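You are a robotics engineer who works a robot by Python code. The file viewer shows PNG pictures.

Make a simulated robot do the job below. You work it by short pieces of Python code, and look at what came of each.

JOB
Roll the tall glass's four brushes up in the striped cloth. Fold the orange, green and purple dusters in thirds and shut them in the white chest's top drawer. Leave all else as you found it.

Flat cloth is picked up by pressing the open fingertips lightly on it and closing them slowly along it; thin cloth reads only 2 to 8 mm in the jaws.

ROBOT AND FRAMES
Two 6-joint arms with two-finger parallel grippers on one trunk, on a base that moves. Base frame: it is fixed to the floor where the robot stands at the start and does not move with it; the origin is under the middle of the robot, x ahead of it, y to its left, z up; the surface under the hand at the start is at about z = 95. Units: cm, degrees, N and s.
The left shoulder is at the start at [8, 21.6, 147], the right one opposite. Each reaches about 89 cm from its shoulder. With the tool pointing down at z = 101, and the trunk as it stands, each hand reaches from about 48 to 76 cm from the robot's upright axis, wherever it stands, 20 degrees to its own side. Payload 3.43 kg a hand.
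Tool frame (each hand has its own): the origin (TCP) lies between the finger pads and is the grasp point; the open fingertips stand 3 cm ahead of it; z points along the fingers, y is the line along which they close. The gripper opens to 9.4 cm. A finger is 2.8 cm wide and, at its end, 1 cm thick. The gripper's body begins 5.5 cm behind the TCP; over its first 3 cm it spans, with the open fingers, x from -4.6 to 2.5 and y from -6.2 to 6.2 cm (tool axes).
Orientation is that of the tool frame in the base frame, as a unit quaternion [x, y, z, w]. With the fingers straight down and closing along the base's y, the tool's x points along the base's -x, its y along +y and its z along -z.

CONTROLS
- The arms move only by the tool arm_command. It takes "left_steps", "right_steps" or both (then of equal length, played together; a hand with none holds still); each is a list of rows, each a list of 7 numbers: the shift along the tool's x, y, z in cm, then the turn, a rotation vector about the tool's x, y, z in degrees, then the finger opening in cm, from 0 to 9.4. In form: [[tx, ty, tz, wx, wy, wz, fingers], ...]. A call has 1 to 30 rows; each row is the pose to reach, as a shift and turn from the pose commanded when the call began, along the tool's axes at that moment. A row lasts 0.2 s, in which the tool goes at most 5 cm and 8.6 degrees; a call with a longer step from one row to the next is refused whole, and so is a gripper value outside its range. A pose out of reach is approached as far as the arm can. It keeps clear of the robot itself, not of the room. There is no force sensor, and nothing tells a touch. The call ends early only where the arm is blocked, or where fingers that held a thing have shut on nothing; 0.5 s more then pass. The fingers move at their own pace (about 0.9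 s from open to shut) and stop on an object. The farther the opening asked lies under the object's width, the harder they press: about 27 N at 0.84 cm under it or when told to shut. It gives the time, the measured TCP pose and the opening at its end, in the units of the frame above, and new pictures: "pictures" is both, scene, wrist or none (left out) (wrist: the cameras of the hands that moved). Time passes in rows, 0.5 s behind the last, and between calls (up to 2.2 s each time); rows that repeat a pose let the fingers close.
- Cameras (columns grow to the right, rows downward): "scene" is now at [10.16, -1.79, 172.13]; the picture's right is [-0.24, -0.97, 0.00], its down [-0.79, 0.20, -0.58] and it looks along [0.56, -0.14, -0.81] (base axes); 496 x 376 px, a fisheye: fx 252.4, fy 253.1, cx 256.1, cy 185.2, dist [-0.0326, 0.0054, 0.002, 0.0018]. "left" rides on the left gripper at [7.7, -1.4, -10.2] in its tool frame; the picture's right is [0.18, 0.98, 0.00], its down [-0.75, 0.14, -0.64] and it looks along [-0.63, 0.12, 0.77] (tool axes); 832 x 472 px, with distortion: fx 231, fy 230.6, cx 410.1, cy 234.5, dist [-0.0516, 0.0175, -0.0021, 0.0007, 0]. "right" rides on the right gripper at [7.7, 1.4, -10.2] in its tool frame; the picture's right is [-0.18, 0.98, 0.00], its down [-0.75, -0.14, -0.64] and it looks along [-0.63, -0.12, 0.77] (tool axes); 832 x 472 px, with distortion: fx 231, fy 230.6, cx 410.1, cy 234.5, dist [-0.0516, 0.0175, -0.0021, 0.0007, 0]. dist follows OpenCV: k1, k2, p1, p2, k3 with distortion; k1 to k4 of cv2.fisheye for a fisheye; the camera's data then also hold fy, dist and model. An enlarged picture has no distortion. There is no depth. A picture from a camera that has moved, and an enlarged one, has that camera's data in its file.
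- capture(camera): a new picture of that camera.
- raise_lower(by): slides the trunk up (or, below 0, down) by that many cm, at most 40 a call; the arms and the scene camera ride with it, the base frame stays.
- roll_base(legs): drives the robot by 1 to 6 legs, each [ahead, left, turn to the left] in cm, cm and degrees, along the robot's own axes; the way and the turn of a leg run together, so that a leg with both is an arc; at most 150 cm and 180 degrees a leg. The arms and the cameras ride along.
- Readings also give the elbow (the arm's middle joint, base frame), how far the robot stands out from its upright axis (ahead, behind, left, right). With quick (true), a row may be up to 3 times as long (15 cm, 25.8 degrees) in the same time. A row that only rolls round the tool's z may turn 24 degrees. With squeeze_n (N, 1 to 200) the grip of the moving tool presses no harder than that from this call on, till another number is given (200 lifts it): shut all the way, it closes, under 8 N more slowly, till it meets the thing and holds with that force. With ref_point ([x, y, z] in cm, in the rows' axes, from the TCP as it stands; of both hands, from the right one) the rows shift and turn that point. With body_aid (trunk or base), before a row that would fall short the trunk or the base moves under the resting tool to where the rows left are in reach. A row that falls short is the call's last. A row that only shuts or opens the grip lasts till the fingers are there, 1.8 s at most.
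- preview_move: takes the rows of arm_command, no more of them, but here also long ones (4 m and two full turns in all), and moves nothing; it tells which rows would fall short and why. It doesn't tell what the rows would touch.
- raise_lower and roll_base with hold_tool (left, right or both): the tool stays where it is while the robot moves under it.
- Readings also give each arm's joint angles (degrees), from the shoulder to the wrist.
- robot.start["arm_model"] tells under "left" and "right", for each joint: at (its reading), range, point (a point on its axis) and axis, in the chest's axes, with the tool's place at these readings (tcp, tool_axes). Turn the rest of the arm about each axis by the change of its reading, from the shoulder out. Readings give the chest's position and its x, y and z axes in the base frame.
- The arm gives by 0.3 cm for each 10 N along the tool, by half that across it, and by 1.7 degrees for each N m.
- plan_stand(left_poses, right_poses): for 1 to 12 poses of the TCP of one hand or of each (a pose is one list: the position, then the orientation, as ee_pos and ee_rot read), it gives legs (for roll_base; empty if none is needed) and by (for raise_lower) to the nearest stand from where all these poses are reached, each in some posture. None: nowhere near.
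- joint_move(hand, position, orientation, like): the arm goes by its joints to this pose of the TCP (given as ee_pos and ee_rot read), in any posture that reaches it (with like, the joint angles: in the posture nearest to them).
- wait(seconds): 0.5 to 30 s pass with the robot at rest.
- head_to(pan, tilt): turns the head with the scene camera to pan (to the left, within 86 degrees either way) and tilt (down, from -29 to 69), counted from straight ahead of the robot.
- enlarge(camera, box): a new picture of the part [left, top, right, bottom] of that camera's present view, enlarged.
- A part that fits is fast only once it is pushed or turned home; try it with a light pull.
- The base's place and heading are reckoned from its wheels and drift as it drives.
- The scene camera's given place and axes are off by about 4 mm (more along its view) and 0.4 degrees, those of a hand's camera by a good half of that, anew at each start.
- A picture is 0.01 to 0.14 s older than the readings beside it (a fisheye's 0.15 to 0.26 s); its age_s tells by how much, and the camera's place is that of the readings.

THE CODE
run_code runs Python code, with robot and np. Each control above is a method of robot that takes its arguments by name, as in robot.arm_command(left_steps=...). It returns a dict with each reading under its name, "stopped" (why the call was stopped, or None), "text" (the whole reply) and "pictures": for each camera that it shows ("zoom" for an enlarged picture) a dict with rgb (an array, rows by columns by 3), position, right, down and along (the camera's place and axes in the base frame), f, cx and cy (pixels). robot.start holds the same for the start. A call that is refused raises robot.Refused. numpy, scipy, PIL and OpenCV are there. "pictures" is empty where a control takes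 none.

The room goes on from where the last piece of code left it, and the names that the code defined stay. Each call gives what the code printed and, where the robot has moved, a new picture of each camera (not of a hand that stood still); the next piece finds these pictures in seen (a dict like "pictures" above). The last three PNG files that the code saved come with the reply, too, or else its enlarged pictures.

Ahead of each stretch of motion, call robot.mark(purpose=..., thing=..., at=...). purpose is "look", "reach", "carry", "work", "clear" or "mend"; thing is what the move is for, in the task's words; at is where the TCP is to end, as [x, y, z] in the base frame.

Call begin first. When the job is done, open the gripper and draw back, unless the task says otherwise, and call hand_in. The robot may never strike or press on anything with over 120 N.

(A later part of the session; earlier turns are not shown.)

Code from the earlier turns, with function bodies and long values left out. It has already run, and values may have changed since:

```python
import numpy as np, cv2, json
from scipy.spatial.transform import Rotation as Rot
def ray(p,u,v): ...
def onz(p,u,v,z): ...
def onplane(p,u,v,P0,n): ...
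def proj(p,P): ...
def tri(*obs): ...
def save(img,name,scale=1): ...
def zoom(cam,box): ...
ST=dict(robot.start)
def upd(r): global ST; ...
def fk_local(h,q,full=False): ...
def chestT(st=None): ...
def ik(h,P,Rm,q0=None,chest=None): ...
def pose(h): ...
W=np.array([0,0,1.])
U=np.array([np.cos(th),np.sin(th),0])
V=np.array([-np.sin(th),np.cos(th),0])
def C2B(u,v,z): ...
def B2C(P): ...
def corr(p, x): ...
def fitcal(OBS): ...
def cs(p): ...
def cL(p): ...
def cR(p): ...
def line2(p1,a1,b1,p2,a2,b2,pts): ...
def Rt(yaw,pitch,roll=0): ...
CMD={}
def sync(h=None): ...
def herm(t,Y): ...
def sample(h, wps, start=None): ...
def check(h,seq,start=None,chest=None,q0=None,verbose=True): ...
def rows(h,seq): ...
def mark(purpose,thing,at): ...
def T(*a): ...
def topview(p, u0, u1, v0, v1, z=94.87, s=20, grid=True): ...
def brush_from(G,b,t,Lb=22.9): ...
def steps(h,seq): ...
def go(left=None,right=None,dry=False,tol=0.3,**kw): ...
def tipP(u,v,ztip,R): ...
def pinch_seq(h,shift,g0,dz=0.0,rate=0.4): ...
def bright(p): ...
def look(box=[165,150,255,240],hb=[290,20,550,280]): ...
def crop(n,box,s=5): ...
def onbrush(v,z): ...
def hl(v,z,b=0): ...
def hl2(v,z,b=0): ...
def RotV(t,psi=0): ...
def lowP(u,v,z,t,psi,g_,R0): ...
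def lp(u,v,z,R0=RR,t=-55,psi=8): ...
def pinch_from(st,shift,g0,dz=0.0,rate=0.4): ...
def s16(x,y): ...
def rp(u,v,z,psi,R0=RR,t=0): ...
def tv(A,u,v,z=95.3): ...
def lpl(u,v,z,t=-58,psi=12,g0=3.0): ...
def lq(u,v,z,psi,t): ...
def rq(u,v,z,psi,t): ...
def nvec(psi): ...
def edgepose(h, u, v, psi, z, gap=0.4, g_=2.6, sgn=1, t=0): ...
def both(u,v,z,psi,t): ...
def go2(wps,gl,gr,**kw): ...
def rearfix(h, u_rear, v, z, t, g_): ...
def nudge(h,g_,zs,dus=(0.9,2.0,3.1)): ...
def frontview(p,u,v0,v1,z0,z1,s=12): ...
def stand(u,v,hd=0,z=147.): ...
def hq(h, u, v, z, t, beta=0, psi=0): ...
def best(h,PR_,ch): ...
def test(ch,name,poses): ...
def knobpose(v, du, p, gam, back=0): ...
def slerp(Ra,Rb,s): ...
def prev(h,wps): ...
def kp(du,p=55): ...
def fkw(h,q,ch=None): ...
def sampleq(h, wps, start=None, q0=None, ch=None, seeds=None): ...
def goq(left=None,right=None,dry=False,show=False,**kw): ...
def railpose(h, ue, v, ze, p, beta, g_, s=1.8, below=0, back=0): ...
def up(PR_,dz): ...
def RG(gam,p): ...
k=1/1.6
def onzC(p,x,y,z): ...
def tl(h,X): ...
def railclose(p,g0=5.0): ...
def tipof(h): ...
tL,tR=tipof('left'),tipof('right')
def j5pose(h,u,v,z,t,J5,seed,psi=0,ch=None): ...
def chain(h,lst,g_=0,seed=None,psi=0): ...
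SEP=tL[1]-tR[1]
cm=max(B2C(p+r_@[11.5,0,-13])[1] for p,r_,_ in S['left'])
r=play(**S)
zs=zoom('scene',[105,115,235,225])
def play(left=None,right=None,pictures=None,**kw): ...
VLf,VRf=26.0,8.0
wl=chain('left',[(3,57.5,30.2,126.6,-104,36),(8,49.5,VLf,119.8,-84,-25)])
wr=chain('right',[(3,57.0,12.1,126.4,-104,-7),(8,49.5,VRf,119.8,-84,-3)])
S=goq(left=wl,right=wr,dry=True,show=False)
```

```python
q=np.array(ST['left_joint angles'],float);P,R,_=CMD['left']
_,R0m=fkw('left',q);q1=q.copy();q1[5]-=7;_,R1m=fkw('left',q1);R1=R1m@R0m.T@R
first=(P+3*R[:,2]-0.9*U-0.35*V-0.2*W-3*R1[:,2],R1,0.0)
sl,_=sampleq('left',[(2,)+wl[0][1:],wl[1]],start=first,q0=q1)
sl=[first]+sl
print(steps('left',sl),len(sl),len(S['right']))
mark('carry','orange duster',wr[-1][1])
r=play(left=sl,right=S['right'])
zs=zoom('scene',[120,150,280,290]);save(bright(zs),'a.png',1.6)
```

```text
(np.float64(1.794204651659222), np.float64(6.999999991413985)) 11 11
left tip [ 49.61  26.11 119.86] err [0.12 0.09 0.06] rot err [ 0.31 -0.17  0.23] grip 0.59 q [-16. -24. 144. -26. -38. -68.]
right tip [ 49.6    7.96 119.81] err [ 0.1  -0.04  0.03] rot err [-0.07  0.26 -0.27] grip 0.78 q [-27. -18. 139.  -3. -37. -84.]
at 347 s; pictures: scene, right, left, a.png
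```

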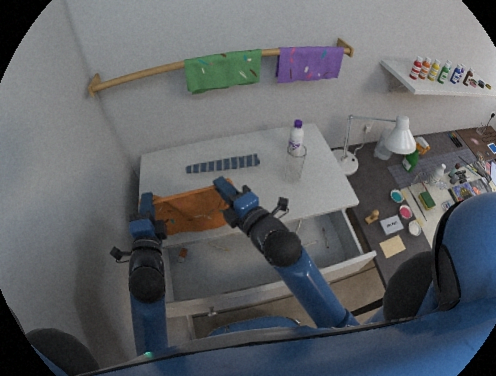

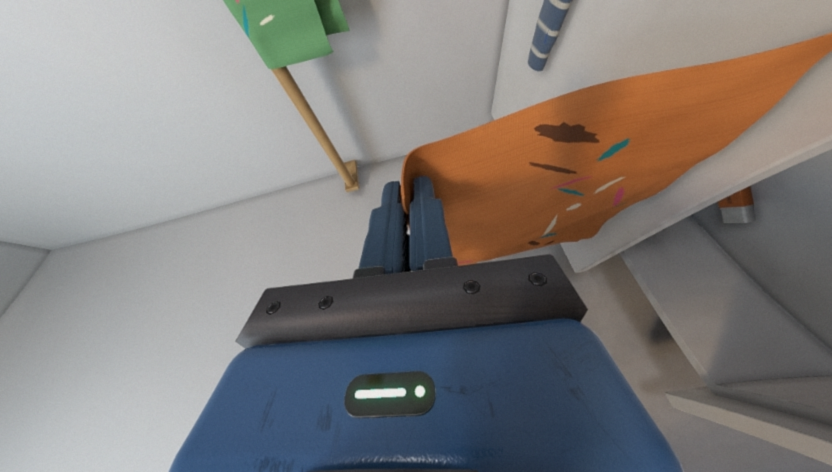

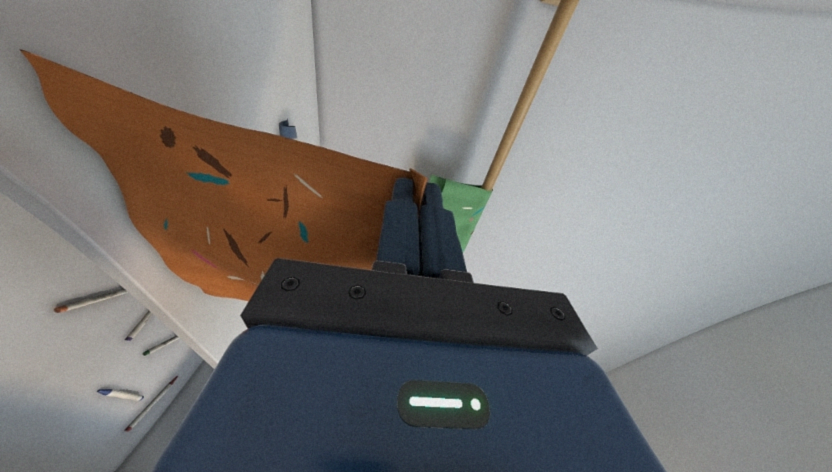

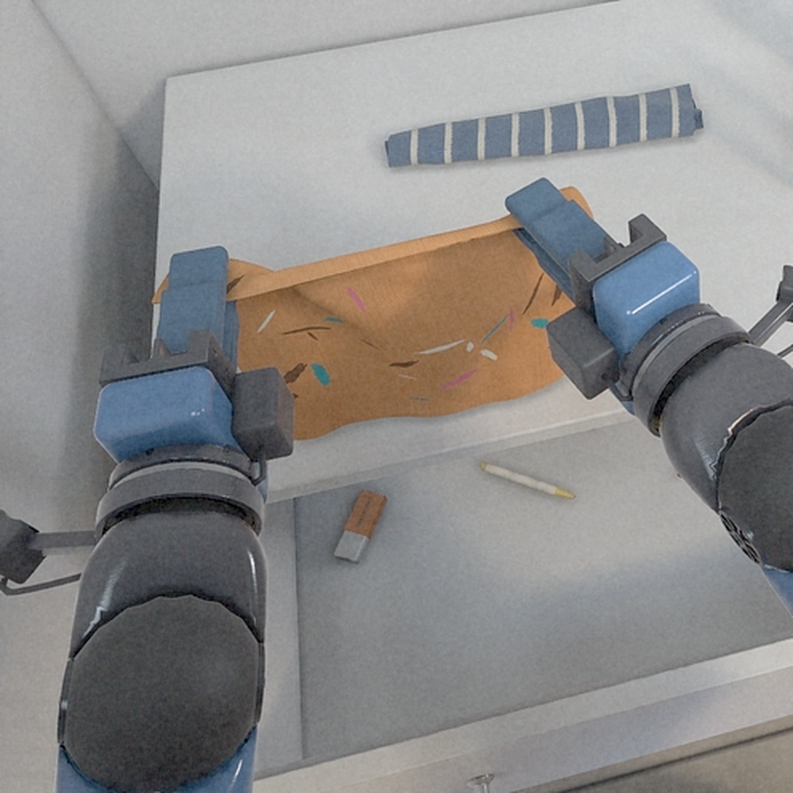

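```python
zs=zoom('scene',[140,175,250,250]);zl=zoom('left',[0,20,320,320]);zr=zoom('right',[500,0,832,280])
save(bright(zs),'a.png',1.6);save(bright(zl),'b.png',1.2);save(bright(zr),'c.png',1.2);print(zl['rgb'].shape,zr['rgb'].shape)
```

```text
(474, 832, 3) (474, 832, 3)
at 348 s; pictures: a.png, b.png, c.png
```

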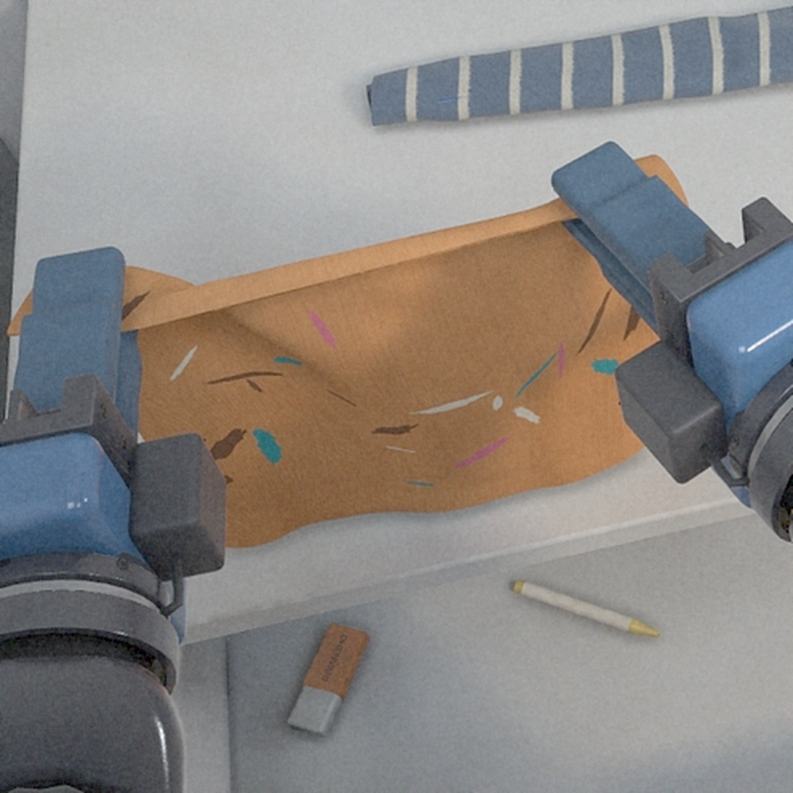

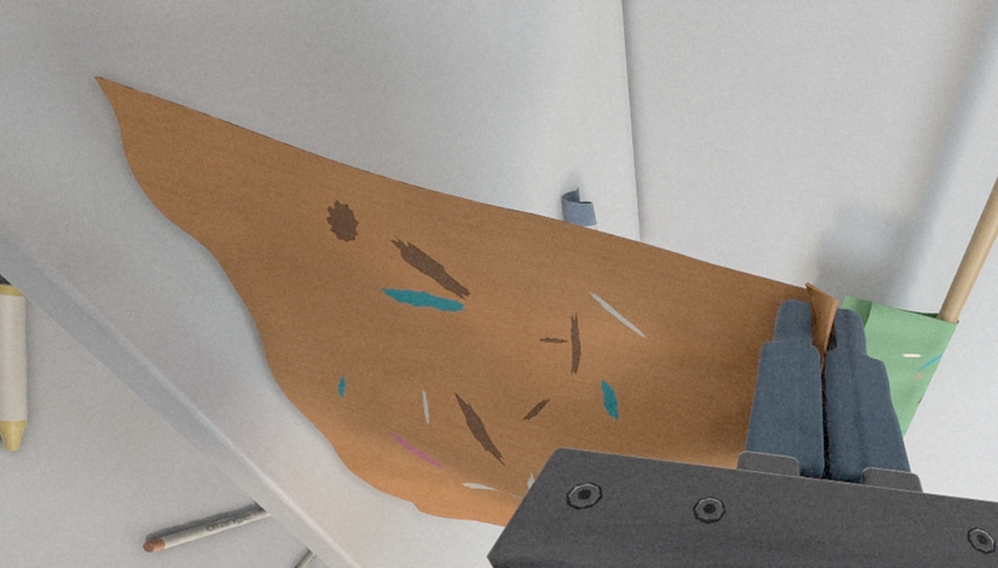

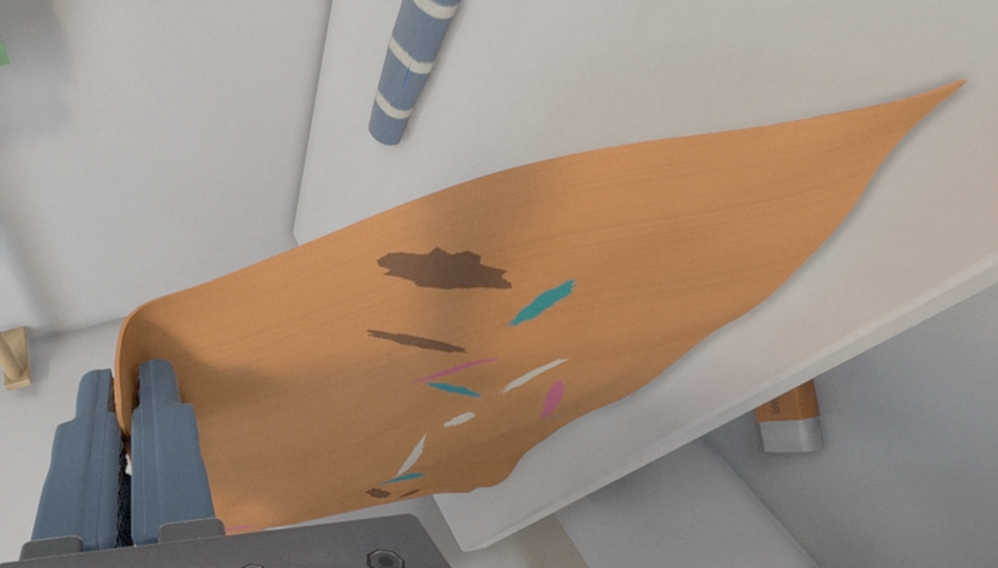

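```python
k2=1/1.2
print('teal small',T((cs(zs),420*k,483*k),(cL(zl),342*k2,386*k2)))
print('pink',T((cs(zs),482*k,453*k),(cL(zl),417*k2,450*k2),(cR(zr),553*k2,400*k2)))
print('teal big',T((cs(zs),267*k,445*k),(cL(zl),424*k2,300*k2)))
for z in (95.2,96,97):
    print(z,'scene',[onzC(cs(zs),x*k,y*k,z).round(1)[:2].tolist() for x,y in ((240,548),(320,521),(430,512),(560,485),(640,455))])
    print('   left',[onzC(cL(zl),x*k2,y*k2,z).round(1)[:2].tolist() for x,y in ((96,77),(135,180),(220,265),(275,385),(355,473),(420,512))])
    print('   right',[onzC(cR(zr),x*k2,y*k2,z).round(1)[:2].tolist() for x,y in ((965,81),(850,215),(765,300),(640,390),(545,435),(490,487))])
```

```text
teal small (array([49.32, 18.69, 99.91]), [0.07, 0.07])
pink (array([ 49.11,  15.3 , 101.84]), [0.15, 0.18, 0.16])
teal big (array([ 49.58,  24.18, 105.6 ]), [0.02, 0.02])
95.2 scene [[50.4, 28.3], [50.9, 24.4], [50.1, 19.1], [50.0, 12.6], [50.7, 8.4]]
   left [[51.6, 28.9], [50.7, 25.9], [51.3, 22.5], [50.1, 16.9], [50.4, 9.9], [52.1, 3.6]]
   right [[51.6, 5.9], [50.5, 9.2], [49.8, 12.3], [49.7, 18.2], [50.8, 24.5], [50.1, 31.6]]
96 scene [[50.0, 28.1], [50.5, 24.2], [49.7, 18.9], [49.6, 12.5], [50.3, 8.4]]
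   left [[51.1, 29.0], [50.2, 26.2], [50.8, 22.9], [49.7, 17.5], [50.0, 10.7], [51.6, 4.6]]
   right [[51.2, 5.6], [50.2, 8.7], [49.5, 11.7], [49.4, 17.4], [50.4, 23.6], [49.8, 30.4]]
97 scene [[49.4, 27.8], [49.9, 24.0], [49.2, 18.8], [49.1, 12.5], [49.8, 8.4]]
   left [[50.5, 29.2], [49.7, 26.5], [50.2, 23.4], [49.1, 18.2], [49.4, 11.7], [50.9, 5.9]]
   right [[50.7, 5.1], [49.8, 8.2], [49.1, 11.0], [49.0, 16.5], [50.0, 22.4], [49.4, 28.9]]
at 348 s; pictures: none, as the robot has not moved
```

```python
wl=chain('left',[(2,50.2,VLf,118.3,-82,-25),(2,52.2,VLf,116.6,-78,-25),(5,60,VLf,108.8,-62,-25),(6,68.4,VLf,100.4,-48,-25)])
wr=chain('right',[(2,50.2,VRf,118.3,-82,-3),(2,52.2,VRf,116.6,-78,-5),(5,60,VRf,108.8,-62,-3),(6,68.4,VRf,100.4,-48,2)])
mark('work','orange duster',wr[-1][1])
r=goq(left=wl,right=wr)
zs=zoom('scene',[130,145,260,265]);save(bright(zs),'a.png',1.6)
pl=robot.capture(camera='left')['pictures']['left'];pr=robot.capture(camera='right')['pictures']['right']
save(topview(cs(zs),44,80,-4,38,z=95.1,s=20),'b.png')
```

```text
left (50.2, 26.0, 118.3, -82) beta -1 [-16. -24. 142. -25. -39. -68.]
left (52.2, 26.0, 116.6, -78) beta 1 [-16. -19. 139. -25. -45. -68.]
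left (60, 26.0, 108.8, -62) beta 8 [-16.  -3. 121. -25. -60. -69.]
left (68.4, 26.0, 100.4, -48) beta 12 [-14.  14.  93. -25. -64. -68.]
right (50.2, 8.0, 118.3, -82) beta 24 [-27. -17. 137.  -3. -37. -84.]
right (52.2, 8.0, 116.6, -78) beta 22 [-26. -14. 134.  -5. -41. -81.]
right (60, 8.0, 108.8, -62) beta 17 [-22.  -0. 117.  -3. -54. -78.]
right (68.4, 8.0, 100.4, -48) beta 15 [-18.  15.  91.   2. -56. -79.]
left tip [ 68.57  26.3  100.5 ] err [0.18 0.27 0.08] rot err [ 0.2  -0.54  0.35] grip 0.59 q [-14.  14.  93. -26. -64. -68.]
right tip [ 68.37   7.8  100.36] err [-0.04 -0.18 -0.04] rot err [-0.18  0.   -0.31] grip 0.67 q [-18.  15.  91.   2. -56. -79.]
at 353 s; pictures: scene, right, left, a.png, b.png
```

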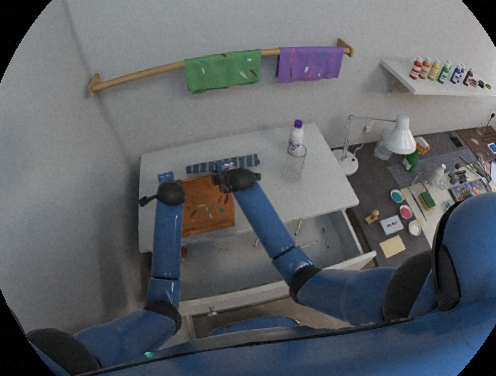

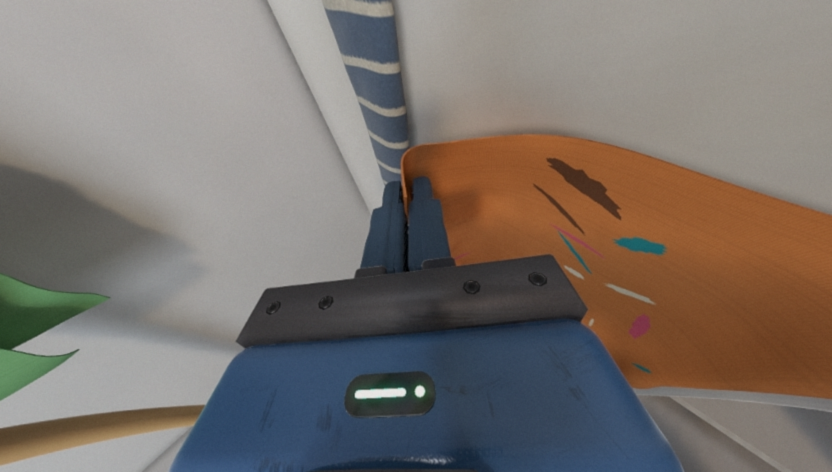

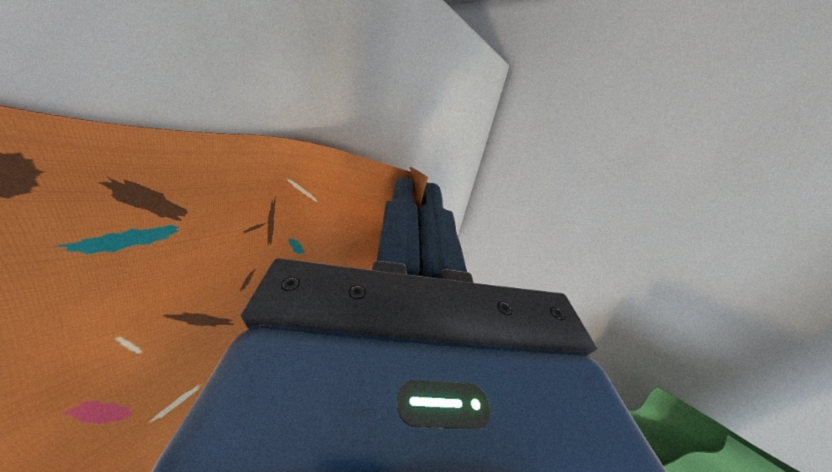

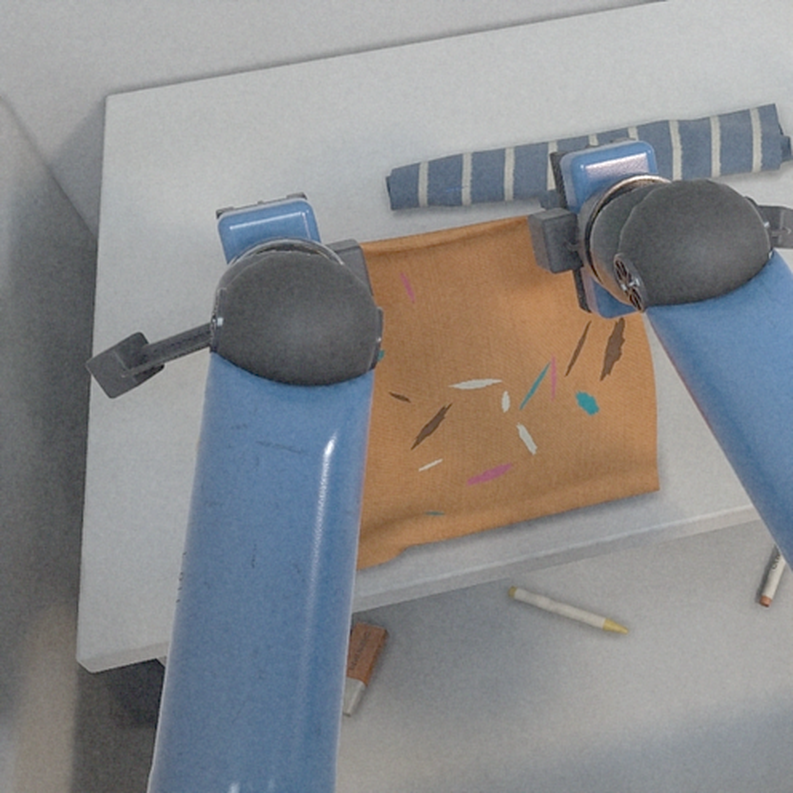

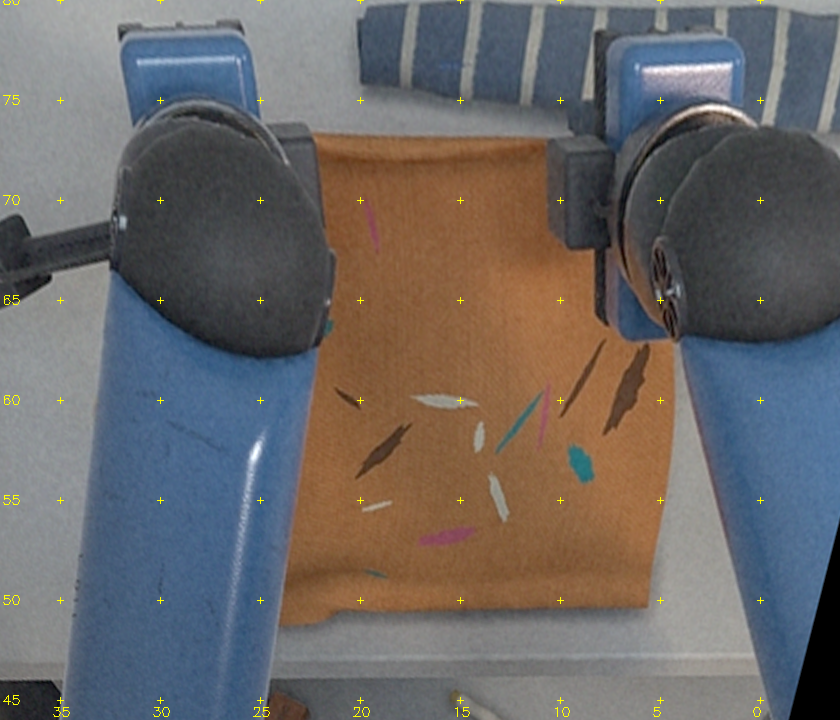

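```python
z1=zoom('scene',[180,205,245,245]);save(bright(z1),'a.png',1.6)
zr=zoom('right',[600,120,832,460]);save(bright(zr),'b.png');zl=zoom('left',[0,60,260,470]);save(bright(zl),'c.png')
```

```text
at 353 s; pictures: a.png, b.png, c.png
```

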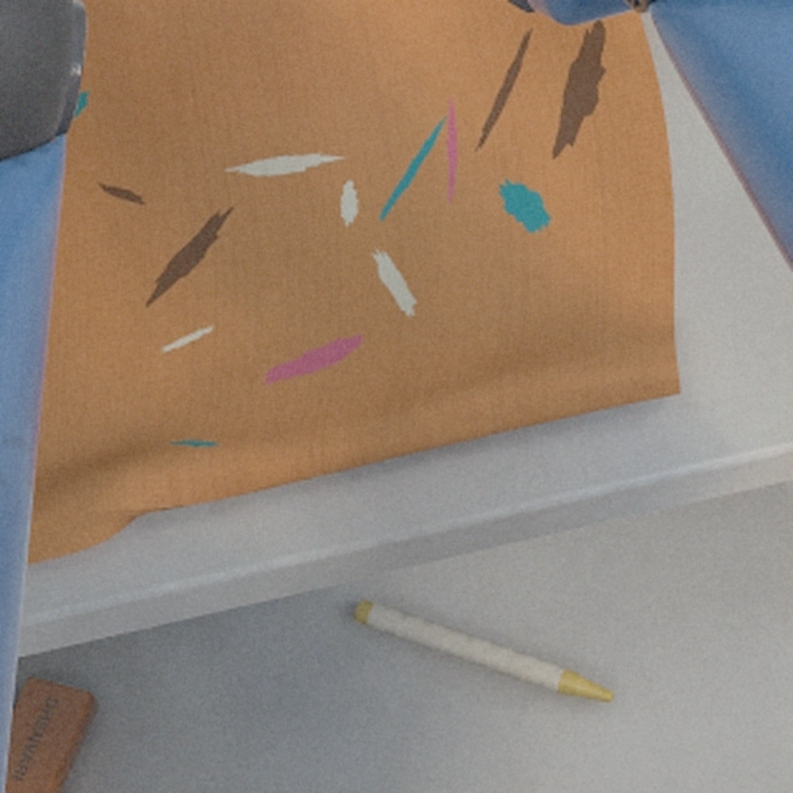

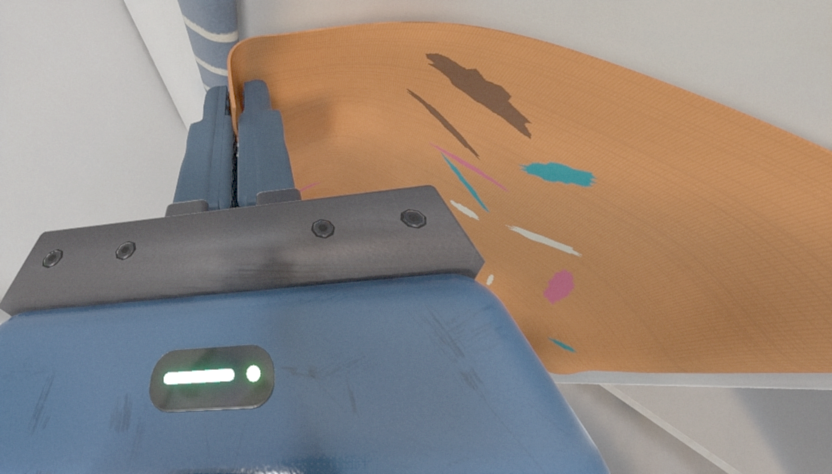

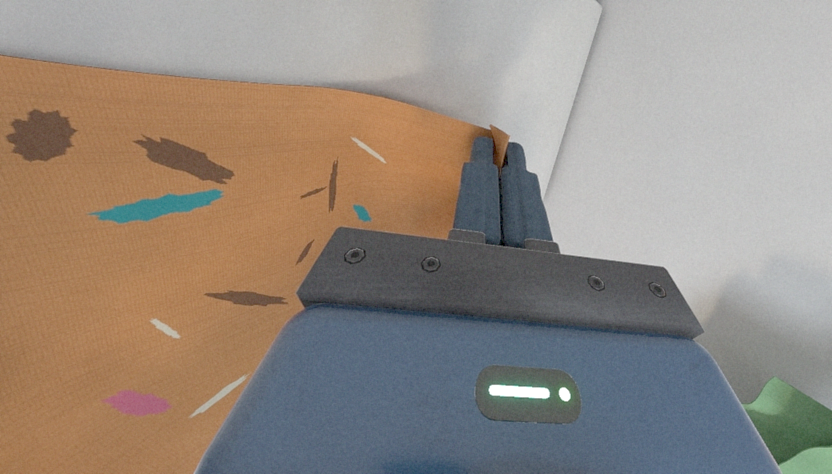

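```python
wl=chain('left',[(4,71.6,VLf,100.4,-46,-25)]);wr=chain('right',[(4,71.6,VRf,100.4,-46,2)])
mark('work','orange duster',wr[-1][1])
r=goq(left=wl,right=wr)
z1=zoom('scene',[180,200,245,240]);save(bright(z1),'a.png',1.6)
zs=zoom('scene',[130,145,260,265]);save(topview(cs(zs),44,80,-4,38,z=95.1,s=20),'b.png')
```

```text
left (71.6, 26.0, 100.4, -46) beta 13 [-13.  20.  85. -25. -64. -69.]
right (71.6, 8.0, 100.4, -46) beta 14 [-17.  21.  83.   2. -56. -79.]
left tip [ 71.76  26.3  100.53] err [0.17 0.28 0.12] rot err [ 0.25 -0.3   0.07] grip 0.59 q [-13.  20.  85. -25. -64. -69.]
right tip [ 71.56   7.86 100.39] err [-0.05 -0.14 -0.01] rot err [ 0.03 -0.05 -0.02] grip 0.67 q [-17.  21.  83.   2. -57. -80.]
at 354 s; pictures: scene, right, left, a.png, b.png
```

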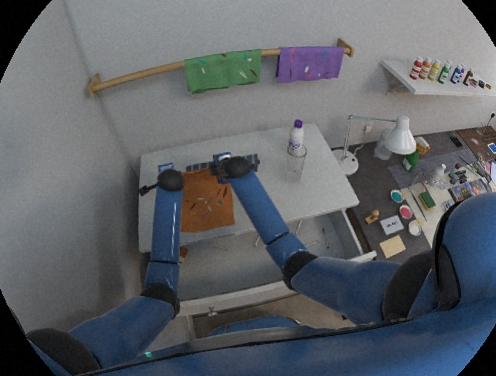

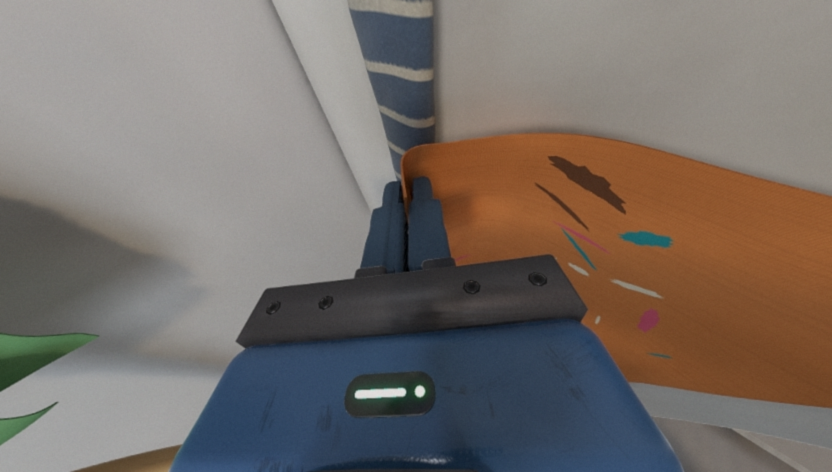

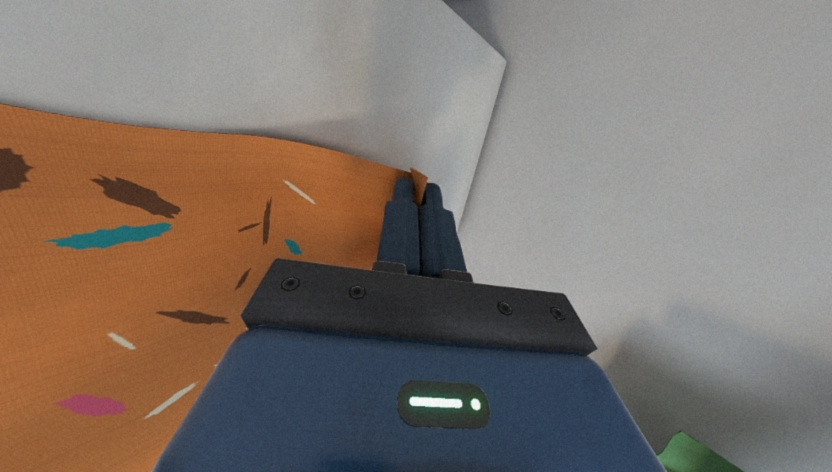

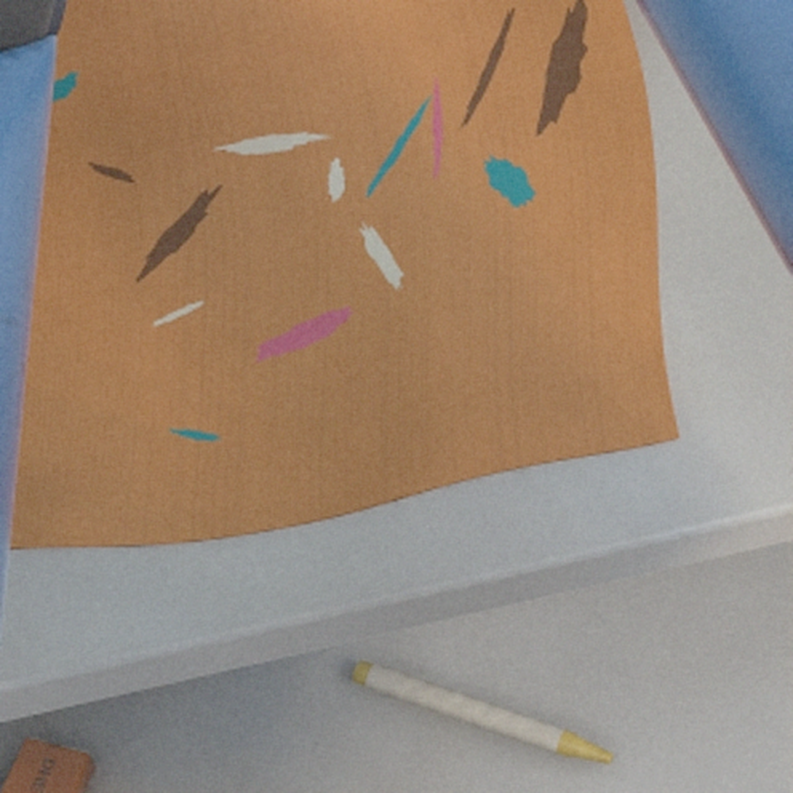

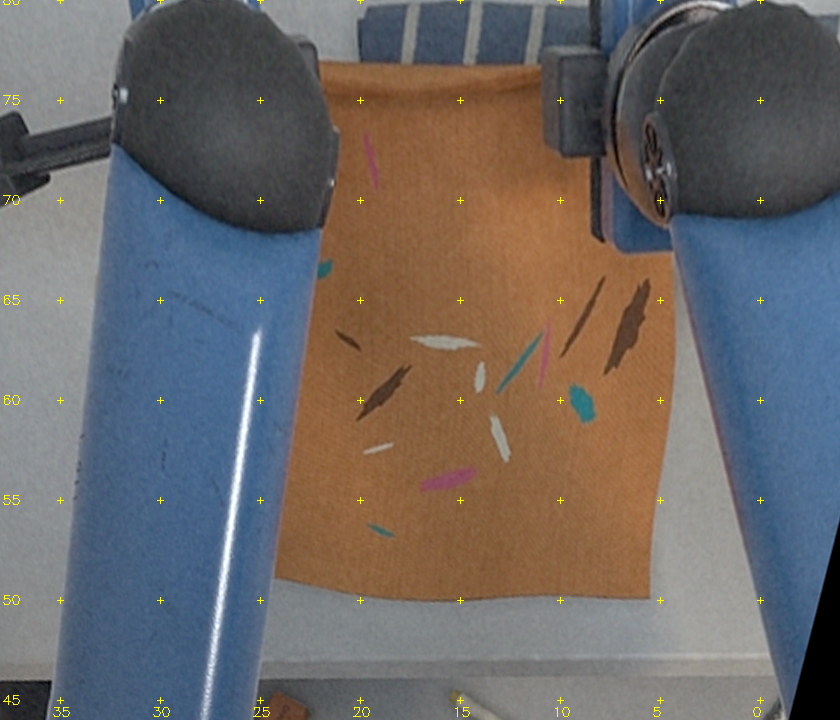

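```python
wl=chain('left',[(3,69.0,VLf,100.5,-46,-25),(2,66.6,VLf,99.2,-47,-25),(3,64.4,VLf,97.1,-48,-25)])
wr=chain('right',[(3,69.0,VRf,100.5,-46,2),(2,66.6,VRf,99.2,-47,2),(3,64.4,VRf,97.1,-48,2)])
mark('work','orange duster',wr[-1][1])
r=goq(left=wl,right=wr)
zs=zoom('scene',[140,155,260,255]);save(topview(cs(zs),44,80,-4,38,z=95.4,s=20),'a.png')
zl=zoom('left',[250,60,560,290]);zr=zoom('right',[270,60,580,290]);save(bright(zl),'b.png');save(bright(zr),'c.png')
```

```text
left (69.0, 26.0, 100.5, -46) beta 13 [-14.  16.  91. -25. -66. -69.]
left (66.6, 26.0, 99.2, -47) beta 12 [-14.  11.  95. -25. -64. -68.]
left (64.4, 26.0, 97.1, -48) beta 11 [-14.   6.  97. -25. -61. -67.]
right (69.0, 8.0, 100.5, -46) beta 15 [-18.  17.  89.   2. -58. -79.]
right (66.6, 8.0, 99.2, -47) beta 15 [-18.  13.  92.   2. -56. -79.]
right (64.4, 8.0, 97.1, -48) beta 16 [-19.   8.  94.   2. -52. -79.]
left tip [64.63 26.29 97.16] err [0.24 0.25 0.05] rot err [ 0.32 -0.27  0.28] grip 0.59 q [-14.   7.  96. -25. -60. -67.]
right tip [64.4   7.81 97.06] err [-0.01 -0.18 -0.04] rot err [-0.18  0.04 -0.08] grip 0.67 q [-19.   8.  94.   2. -52. -79.]
at 356 s; pictures: scene, right, left, a.png, b.png, c.png
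```

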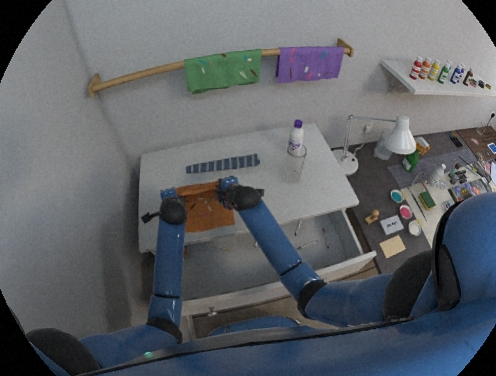

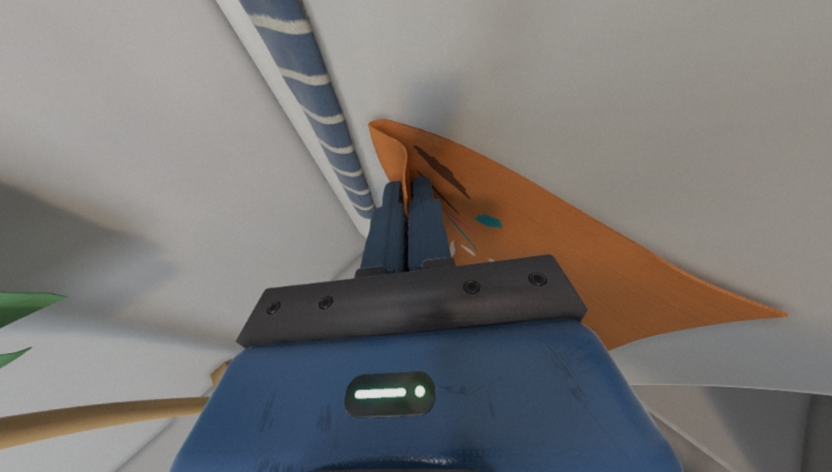

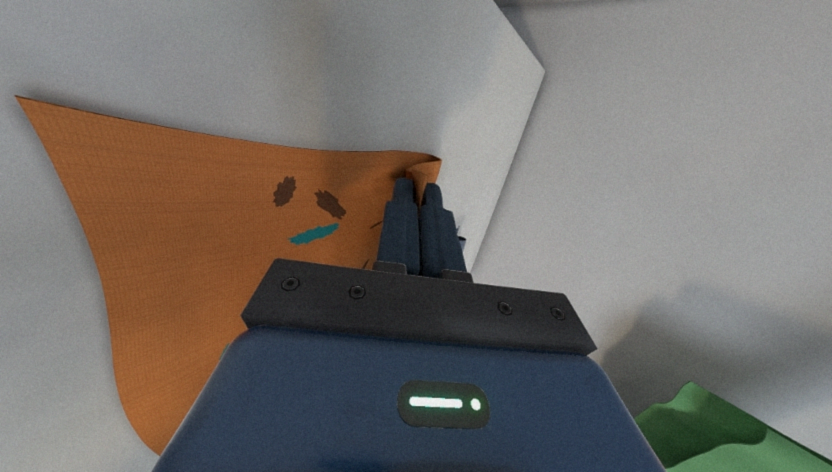

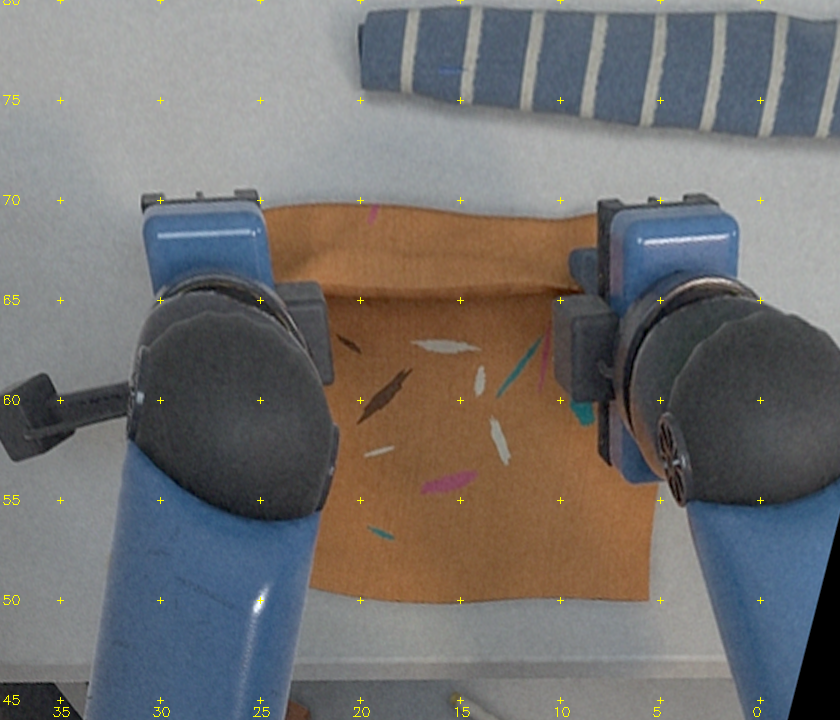

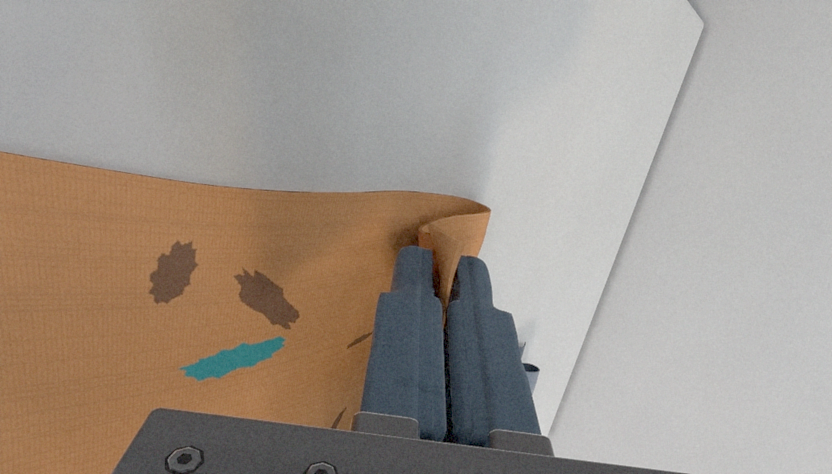

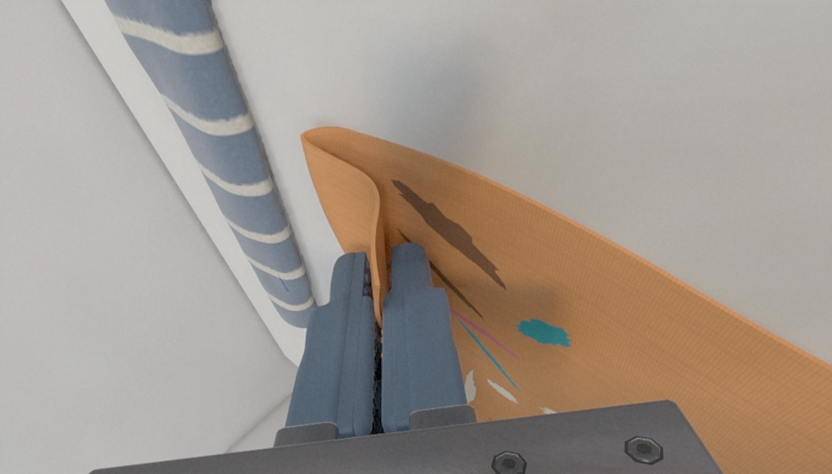

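```python
def withg(w,gs): return [(x[0],x[1],x[2],g_,x[4]) for x,g_ in zip(w,gs)]
wl=chain('left',[(2,63.0,VLf,97.15,-48,-25),(1,62.9,VLf,97.3,-48,-25),(3,62.7,VLf,97.5,-48,-25),(4,57.5,VLf,97.7,-46,-22),(3,53.5,VLf,100.0,-32,-14)])
wr=chain('right',[(2,63.0,VRf,97.15,-48,2),(1,62.9,VRf,97.3,-48,2),(3,62.7,VRf,97.5,-48,2),(4,57.5,VRf,97.7,-46,0),(3,53.5,VRf,100.0,-32,-4)])
gs=[0,1.9,1.9,1.9,2.7]
mark('work','orange duster',wr[2][1])
r=goq(left=withg(wl,gs),right=withg(wr,gs))
zs=zoom('scene',[140,165,260,265]);save(topview(cs(zs),44,80,-4,38,z=95.5,s=20),'a.png')
zl=zoom('left',[280,60,590,290]);zr=zoom('right',[240,60,550,290]);save(bright(zl),'b.png');save(bright(zr),'c.png')
```

```text
left (63.0, 26.0, 97.15, -48) beta 11 [-15.   4.  99. -25. -61. -67.]
left (62.9, 26.0, 97.3, -48) beta 11 [-15.   4. 100. -25. -61. -67.]
left (62.7, 26.0, 97.5, -48) beta 11 [-15.   4. 101. -25. -62. -67.]
left (57.5, 26.0, 97.7, -46) beta 9 [-16.  -3. 110. -22. -65. -69.]
left (53.5, 26.0, 100.0, -32) beta 7 [-14.  -1. 118. -14. -88. -77.]
right (63.0, 8.0, 97.15, -48) beta 16 [-19.   6.  96.   2. -53. -78.]
right (62.9, 8.0, 97.3, -48) beta 16 [-19.   6.  97.   2. -53. -78.]
right (62.7, 8.0, 97.5, -48) beta 16 [-20.   6.  97.   2. -53. -78.]
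right (57.5, 8.0, 97.7, -46) beta 16 [-22.  -1. 107.   0. -58. -75.]
right (53.5, 8.0, 100.0, -32) beta 10 [-26.   3. 114.  -4. -84. -68.]
left tip [ 53.69  26.26 100.01] err [0.19 0.23 0.  ] rot err [ 0.33 -0.38  0.22] grip 2.7 q [-14.  -1. 118. -14. -88. -77.]
right tip [53.5   7.87 99.97] err [-0.   -0.12 -0.02] rot err [-0.13  0.18 -0.12] grip 2.77 q [-26.   3. 114.  -4. -84. -68.]
at 360 s; pictures: scene, right, left, a.png, b.png, c.png
```

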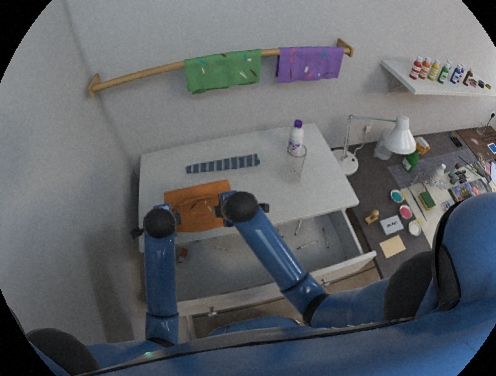

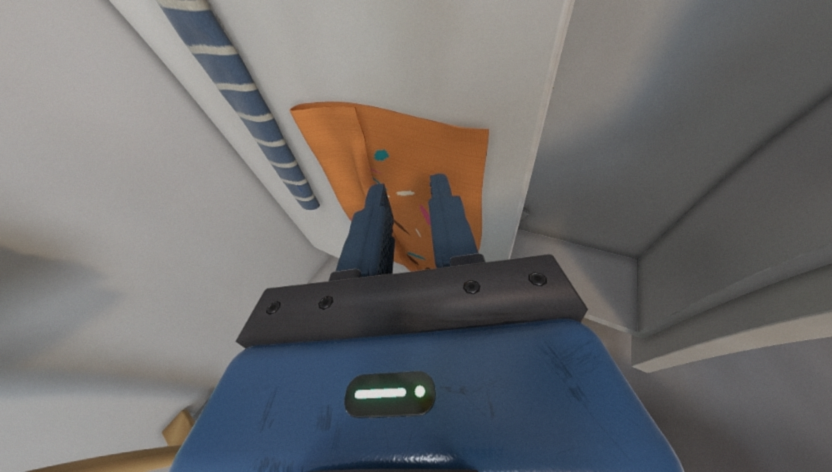

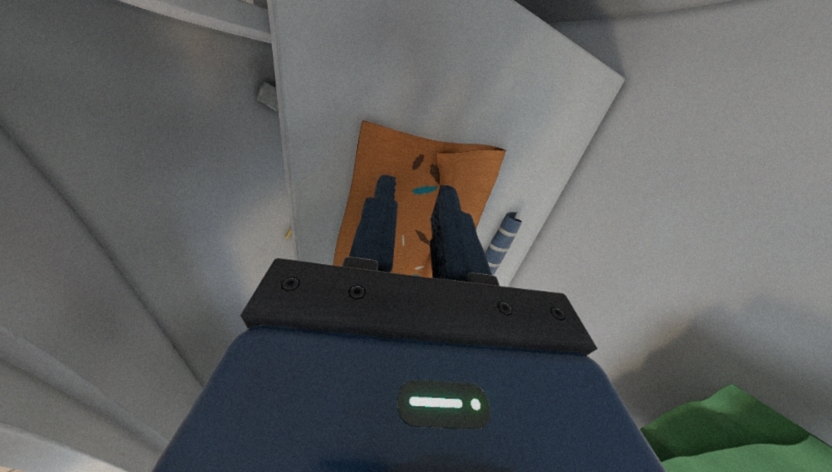

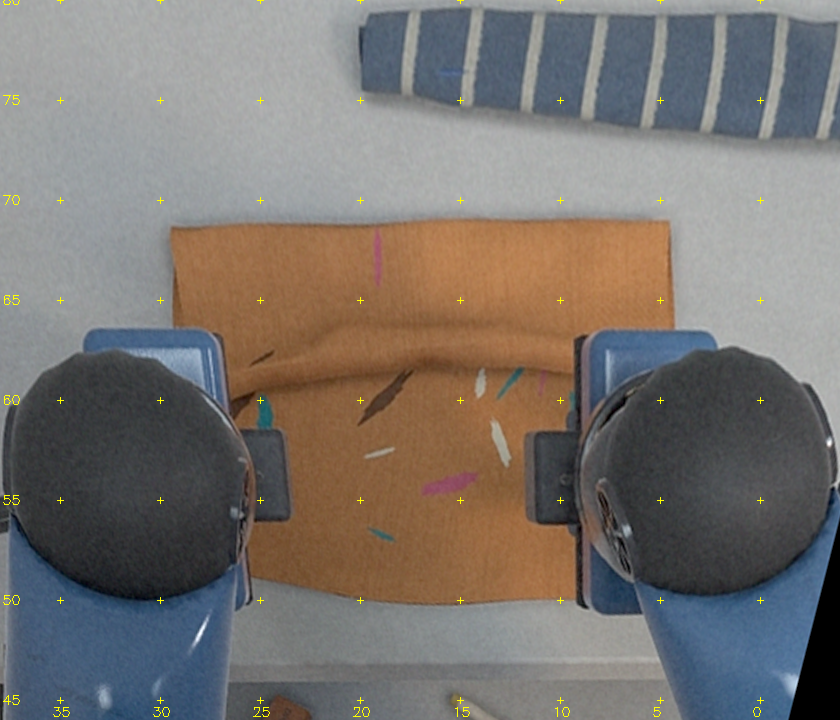

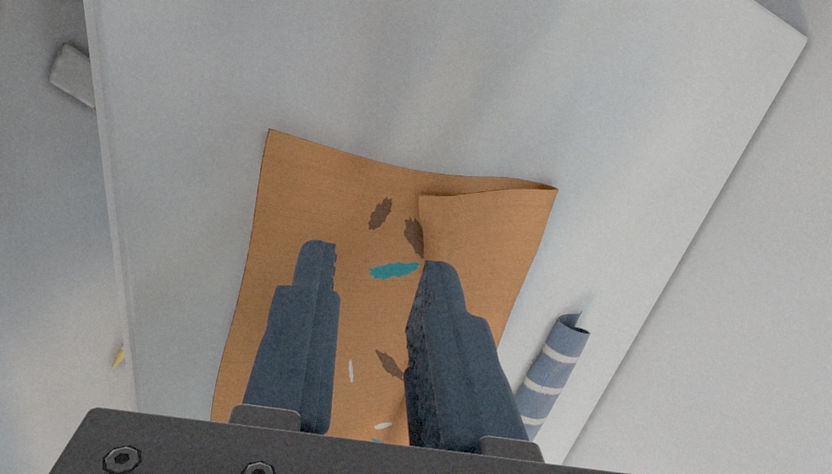

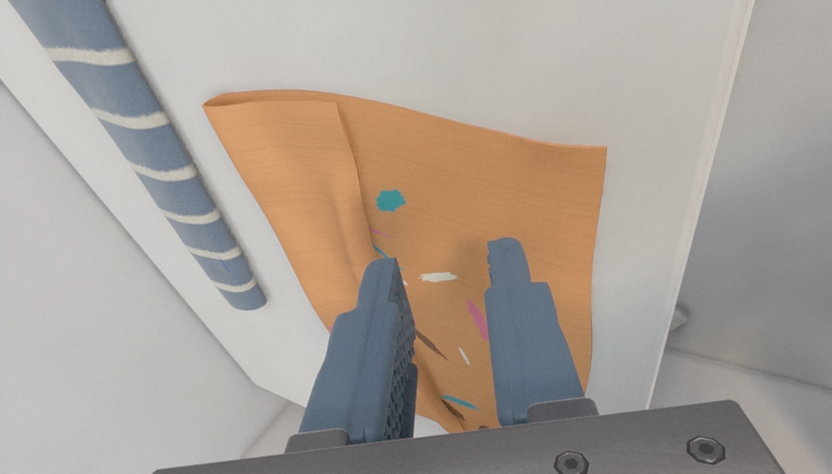

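```python
save(topview(cL(zl),45,73,12,36,z=95.0,s=28),'a.png');save(topview(cR(zr),45,73,-2,22,z=95.0,s=28),'b.png')
```

```text
at 360 s; pictures: a.png, b.png
```

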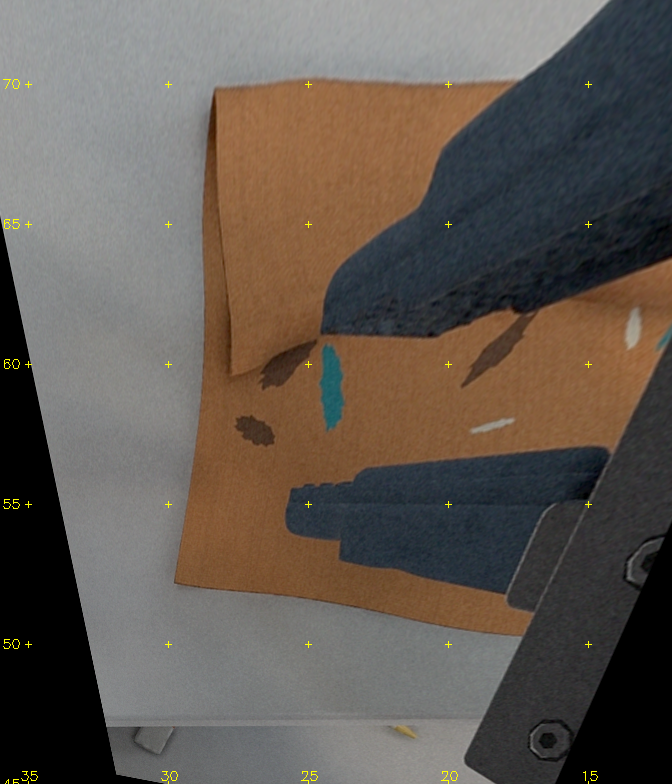

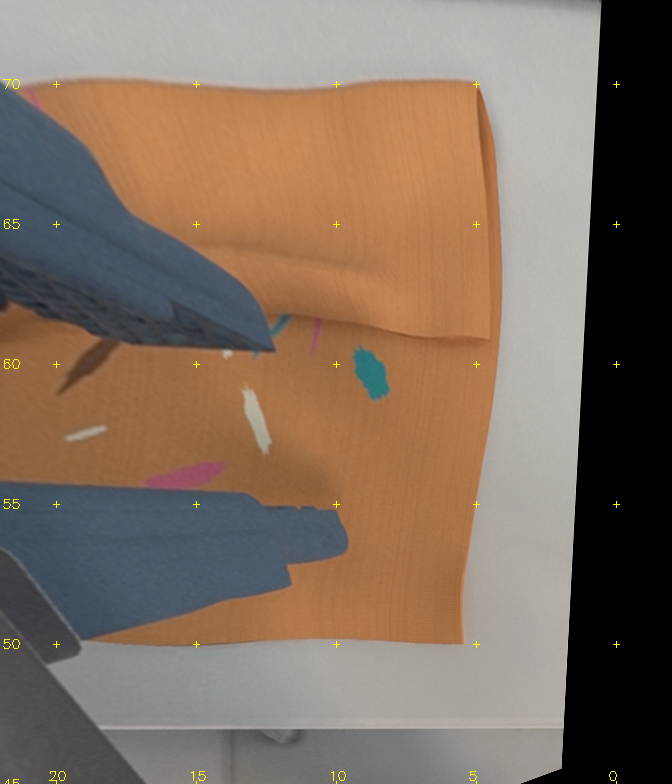

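```python
EL=(51.9,26.6,-5.5);ER=(50.1,8.5,0)
PL,RL_=edgepose('left',*EL,95.05,sgn=-1,gap=0.45,g_=2.7);PR,RR_=edgepose('right',*ER,95.05,sgn=-1,gap=0.45,g_=2.7)
lm=lq(52.7,26.5,97.6,-4,-8);rm=rq(51.0,8.4,97.6,0,-8)
mark('reach','orange duster',PR)
r=go(left=[(4,*lm,2.7),(3,PL+0.5*W,RL_,2.7),(1,PL,RL_,2.7)],right=[(4,*rm,2.7),(3,PR+0.5*W,RR_,2.7),(1,PR,RR_,2.7)])
zl=zoom('left',[330,90,490,240]);zr=zoom('right',[320,90,480,240]);save(bright(zl),'b.png');save(bright(zr),'c.png')
```

```text
left tip [52.99 26.78 95.18] err [0.19 0.26 0.13] rot err [-0.01 -0.4   0.39] grip 2.7 q [  -6.   15.   96.    1. -111.  -89.]
right tip [50.99  8.35 95.17] err [-0.03 -0.14  0.12] rot err [-0.11 -0.04 -0.07] grip 2.77 q [ -25.   19.   91.    1. -109.  -64.]
at 362 s; pictures: scene, right, left, b.png, c.png
```

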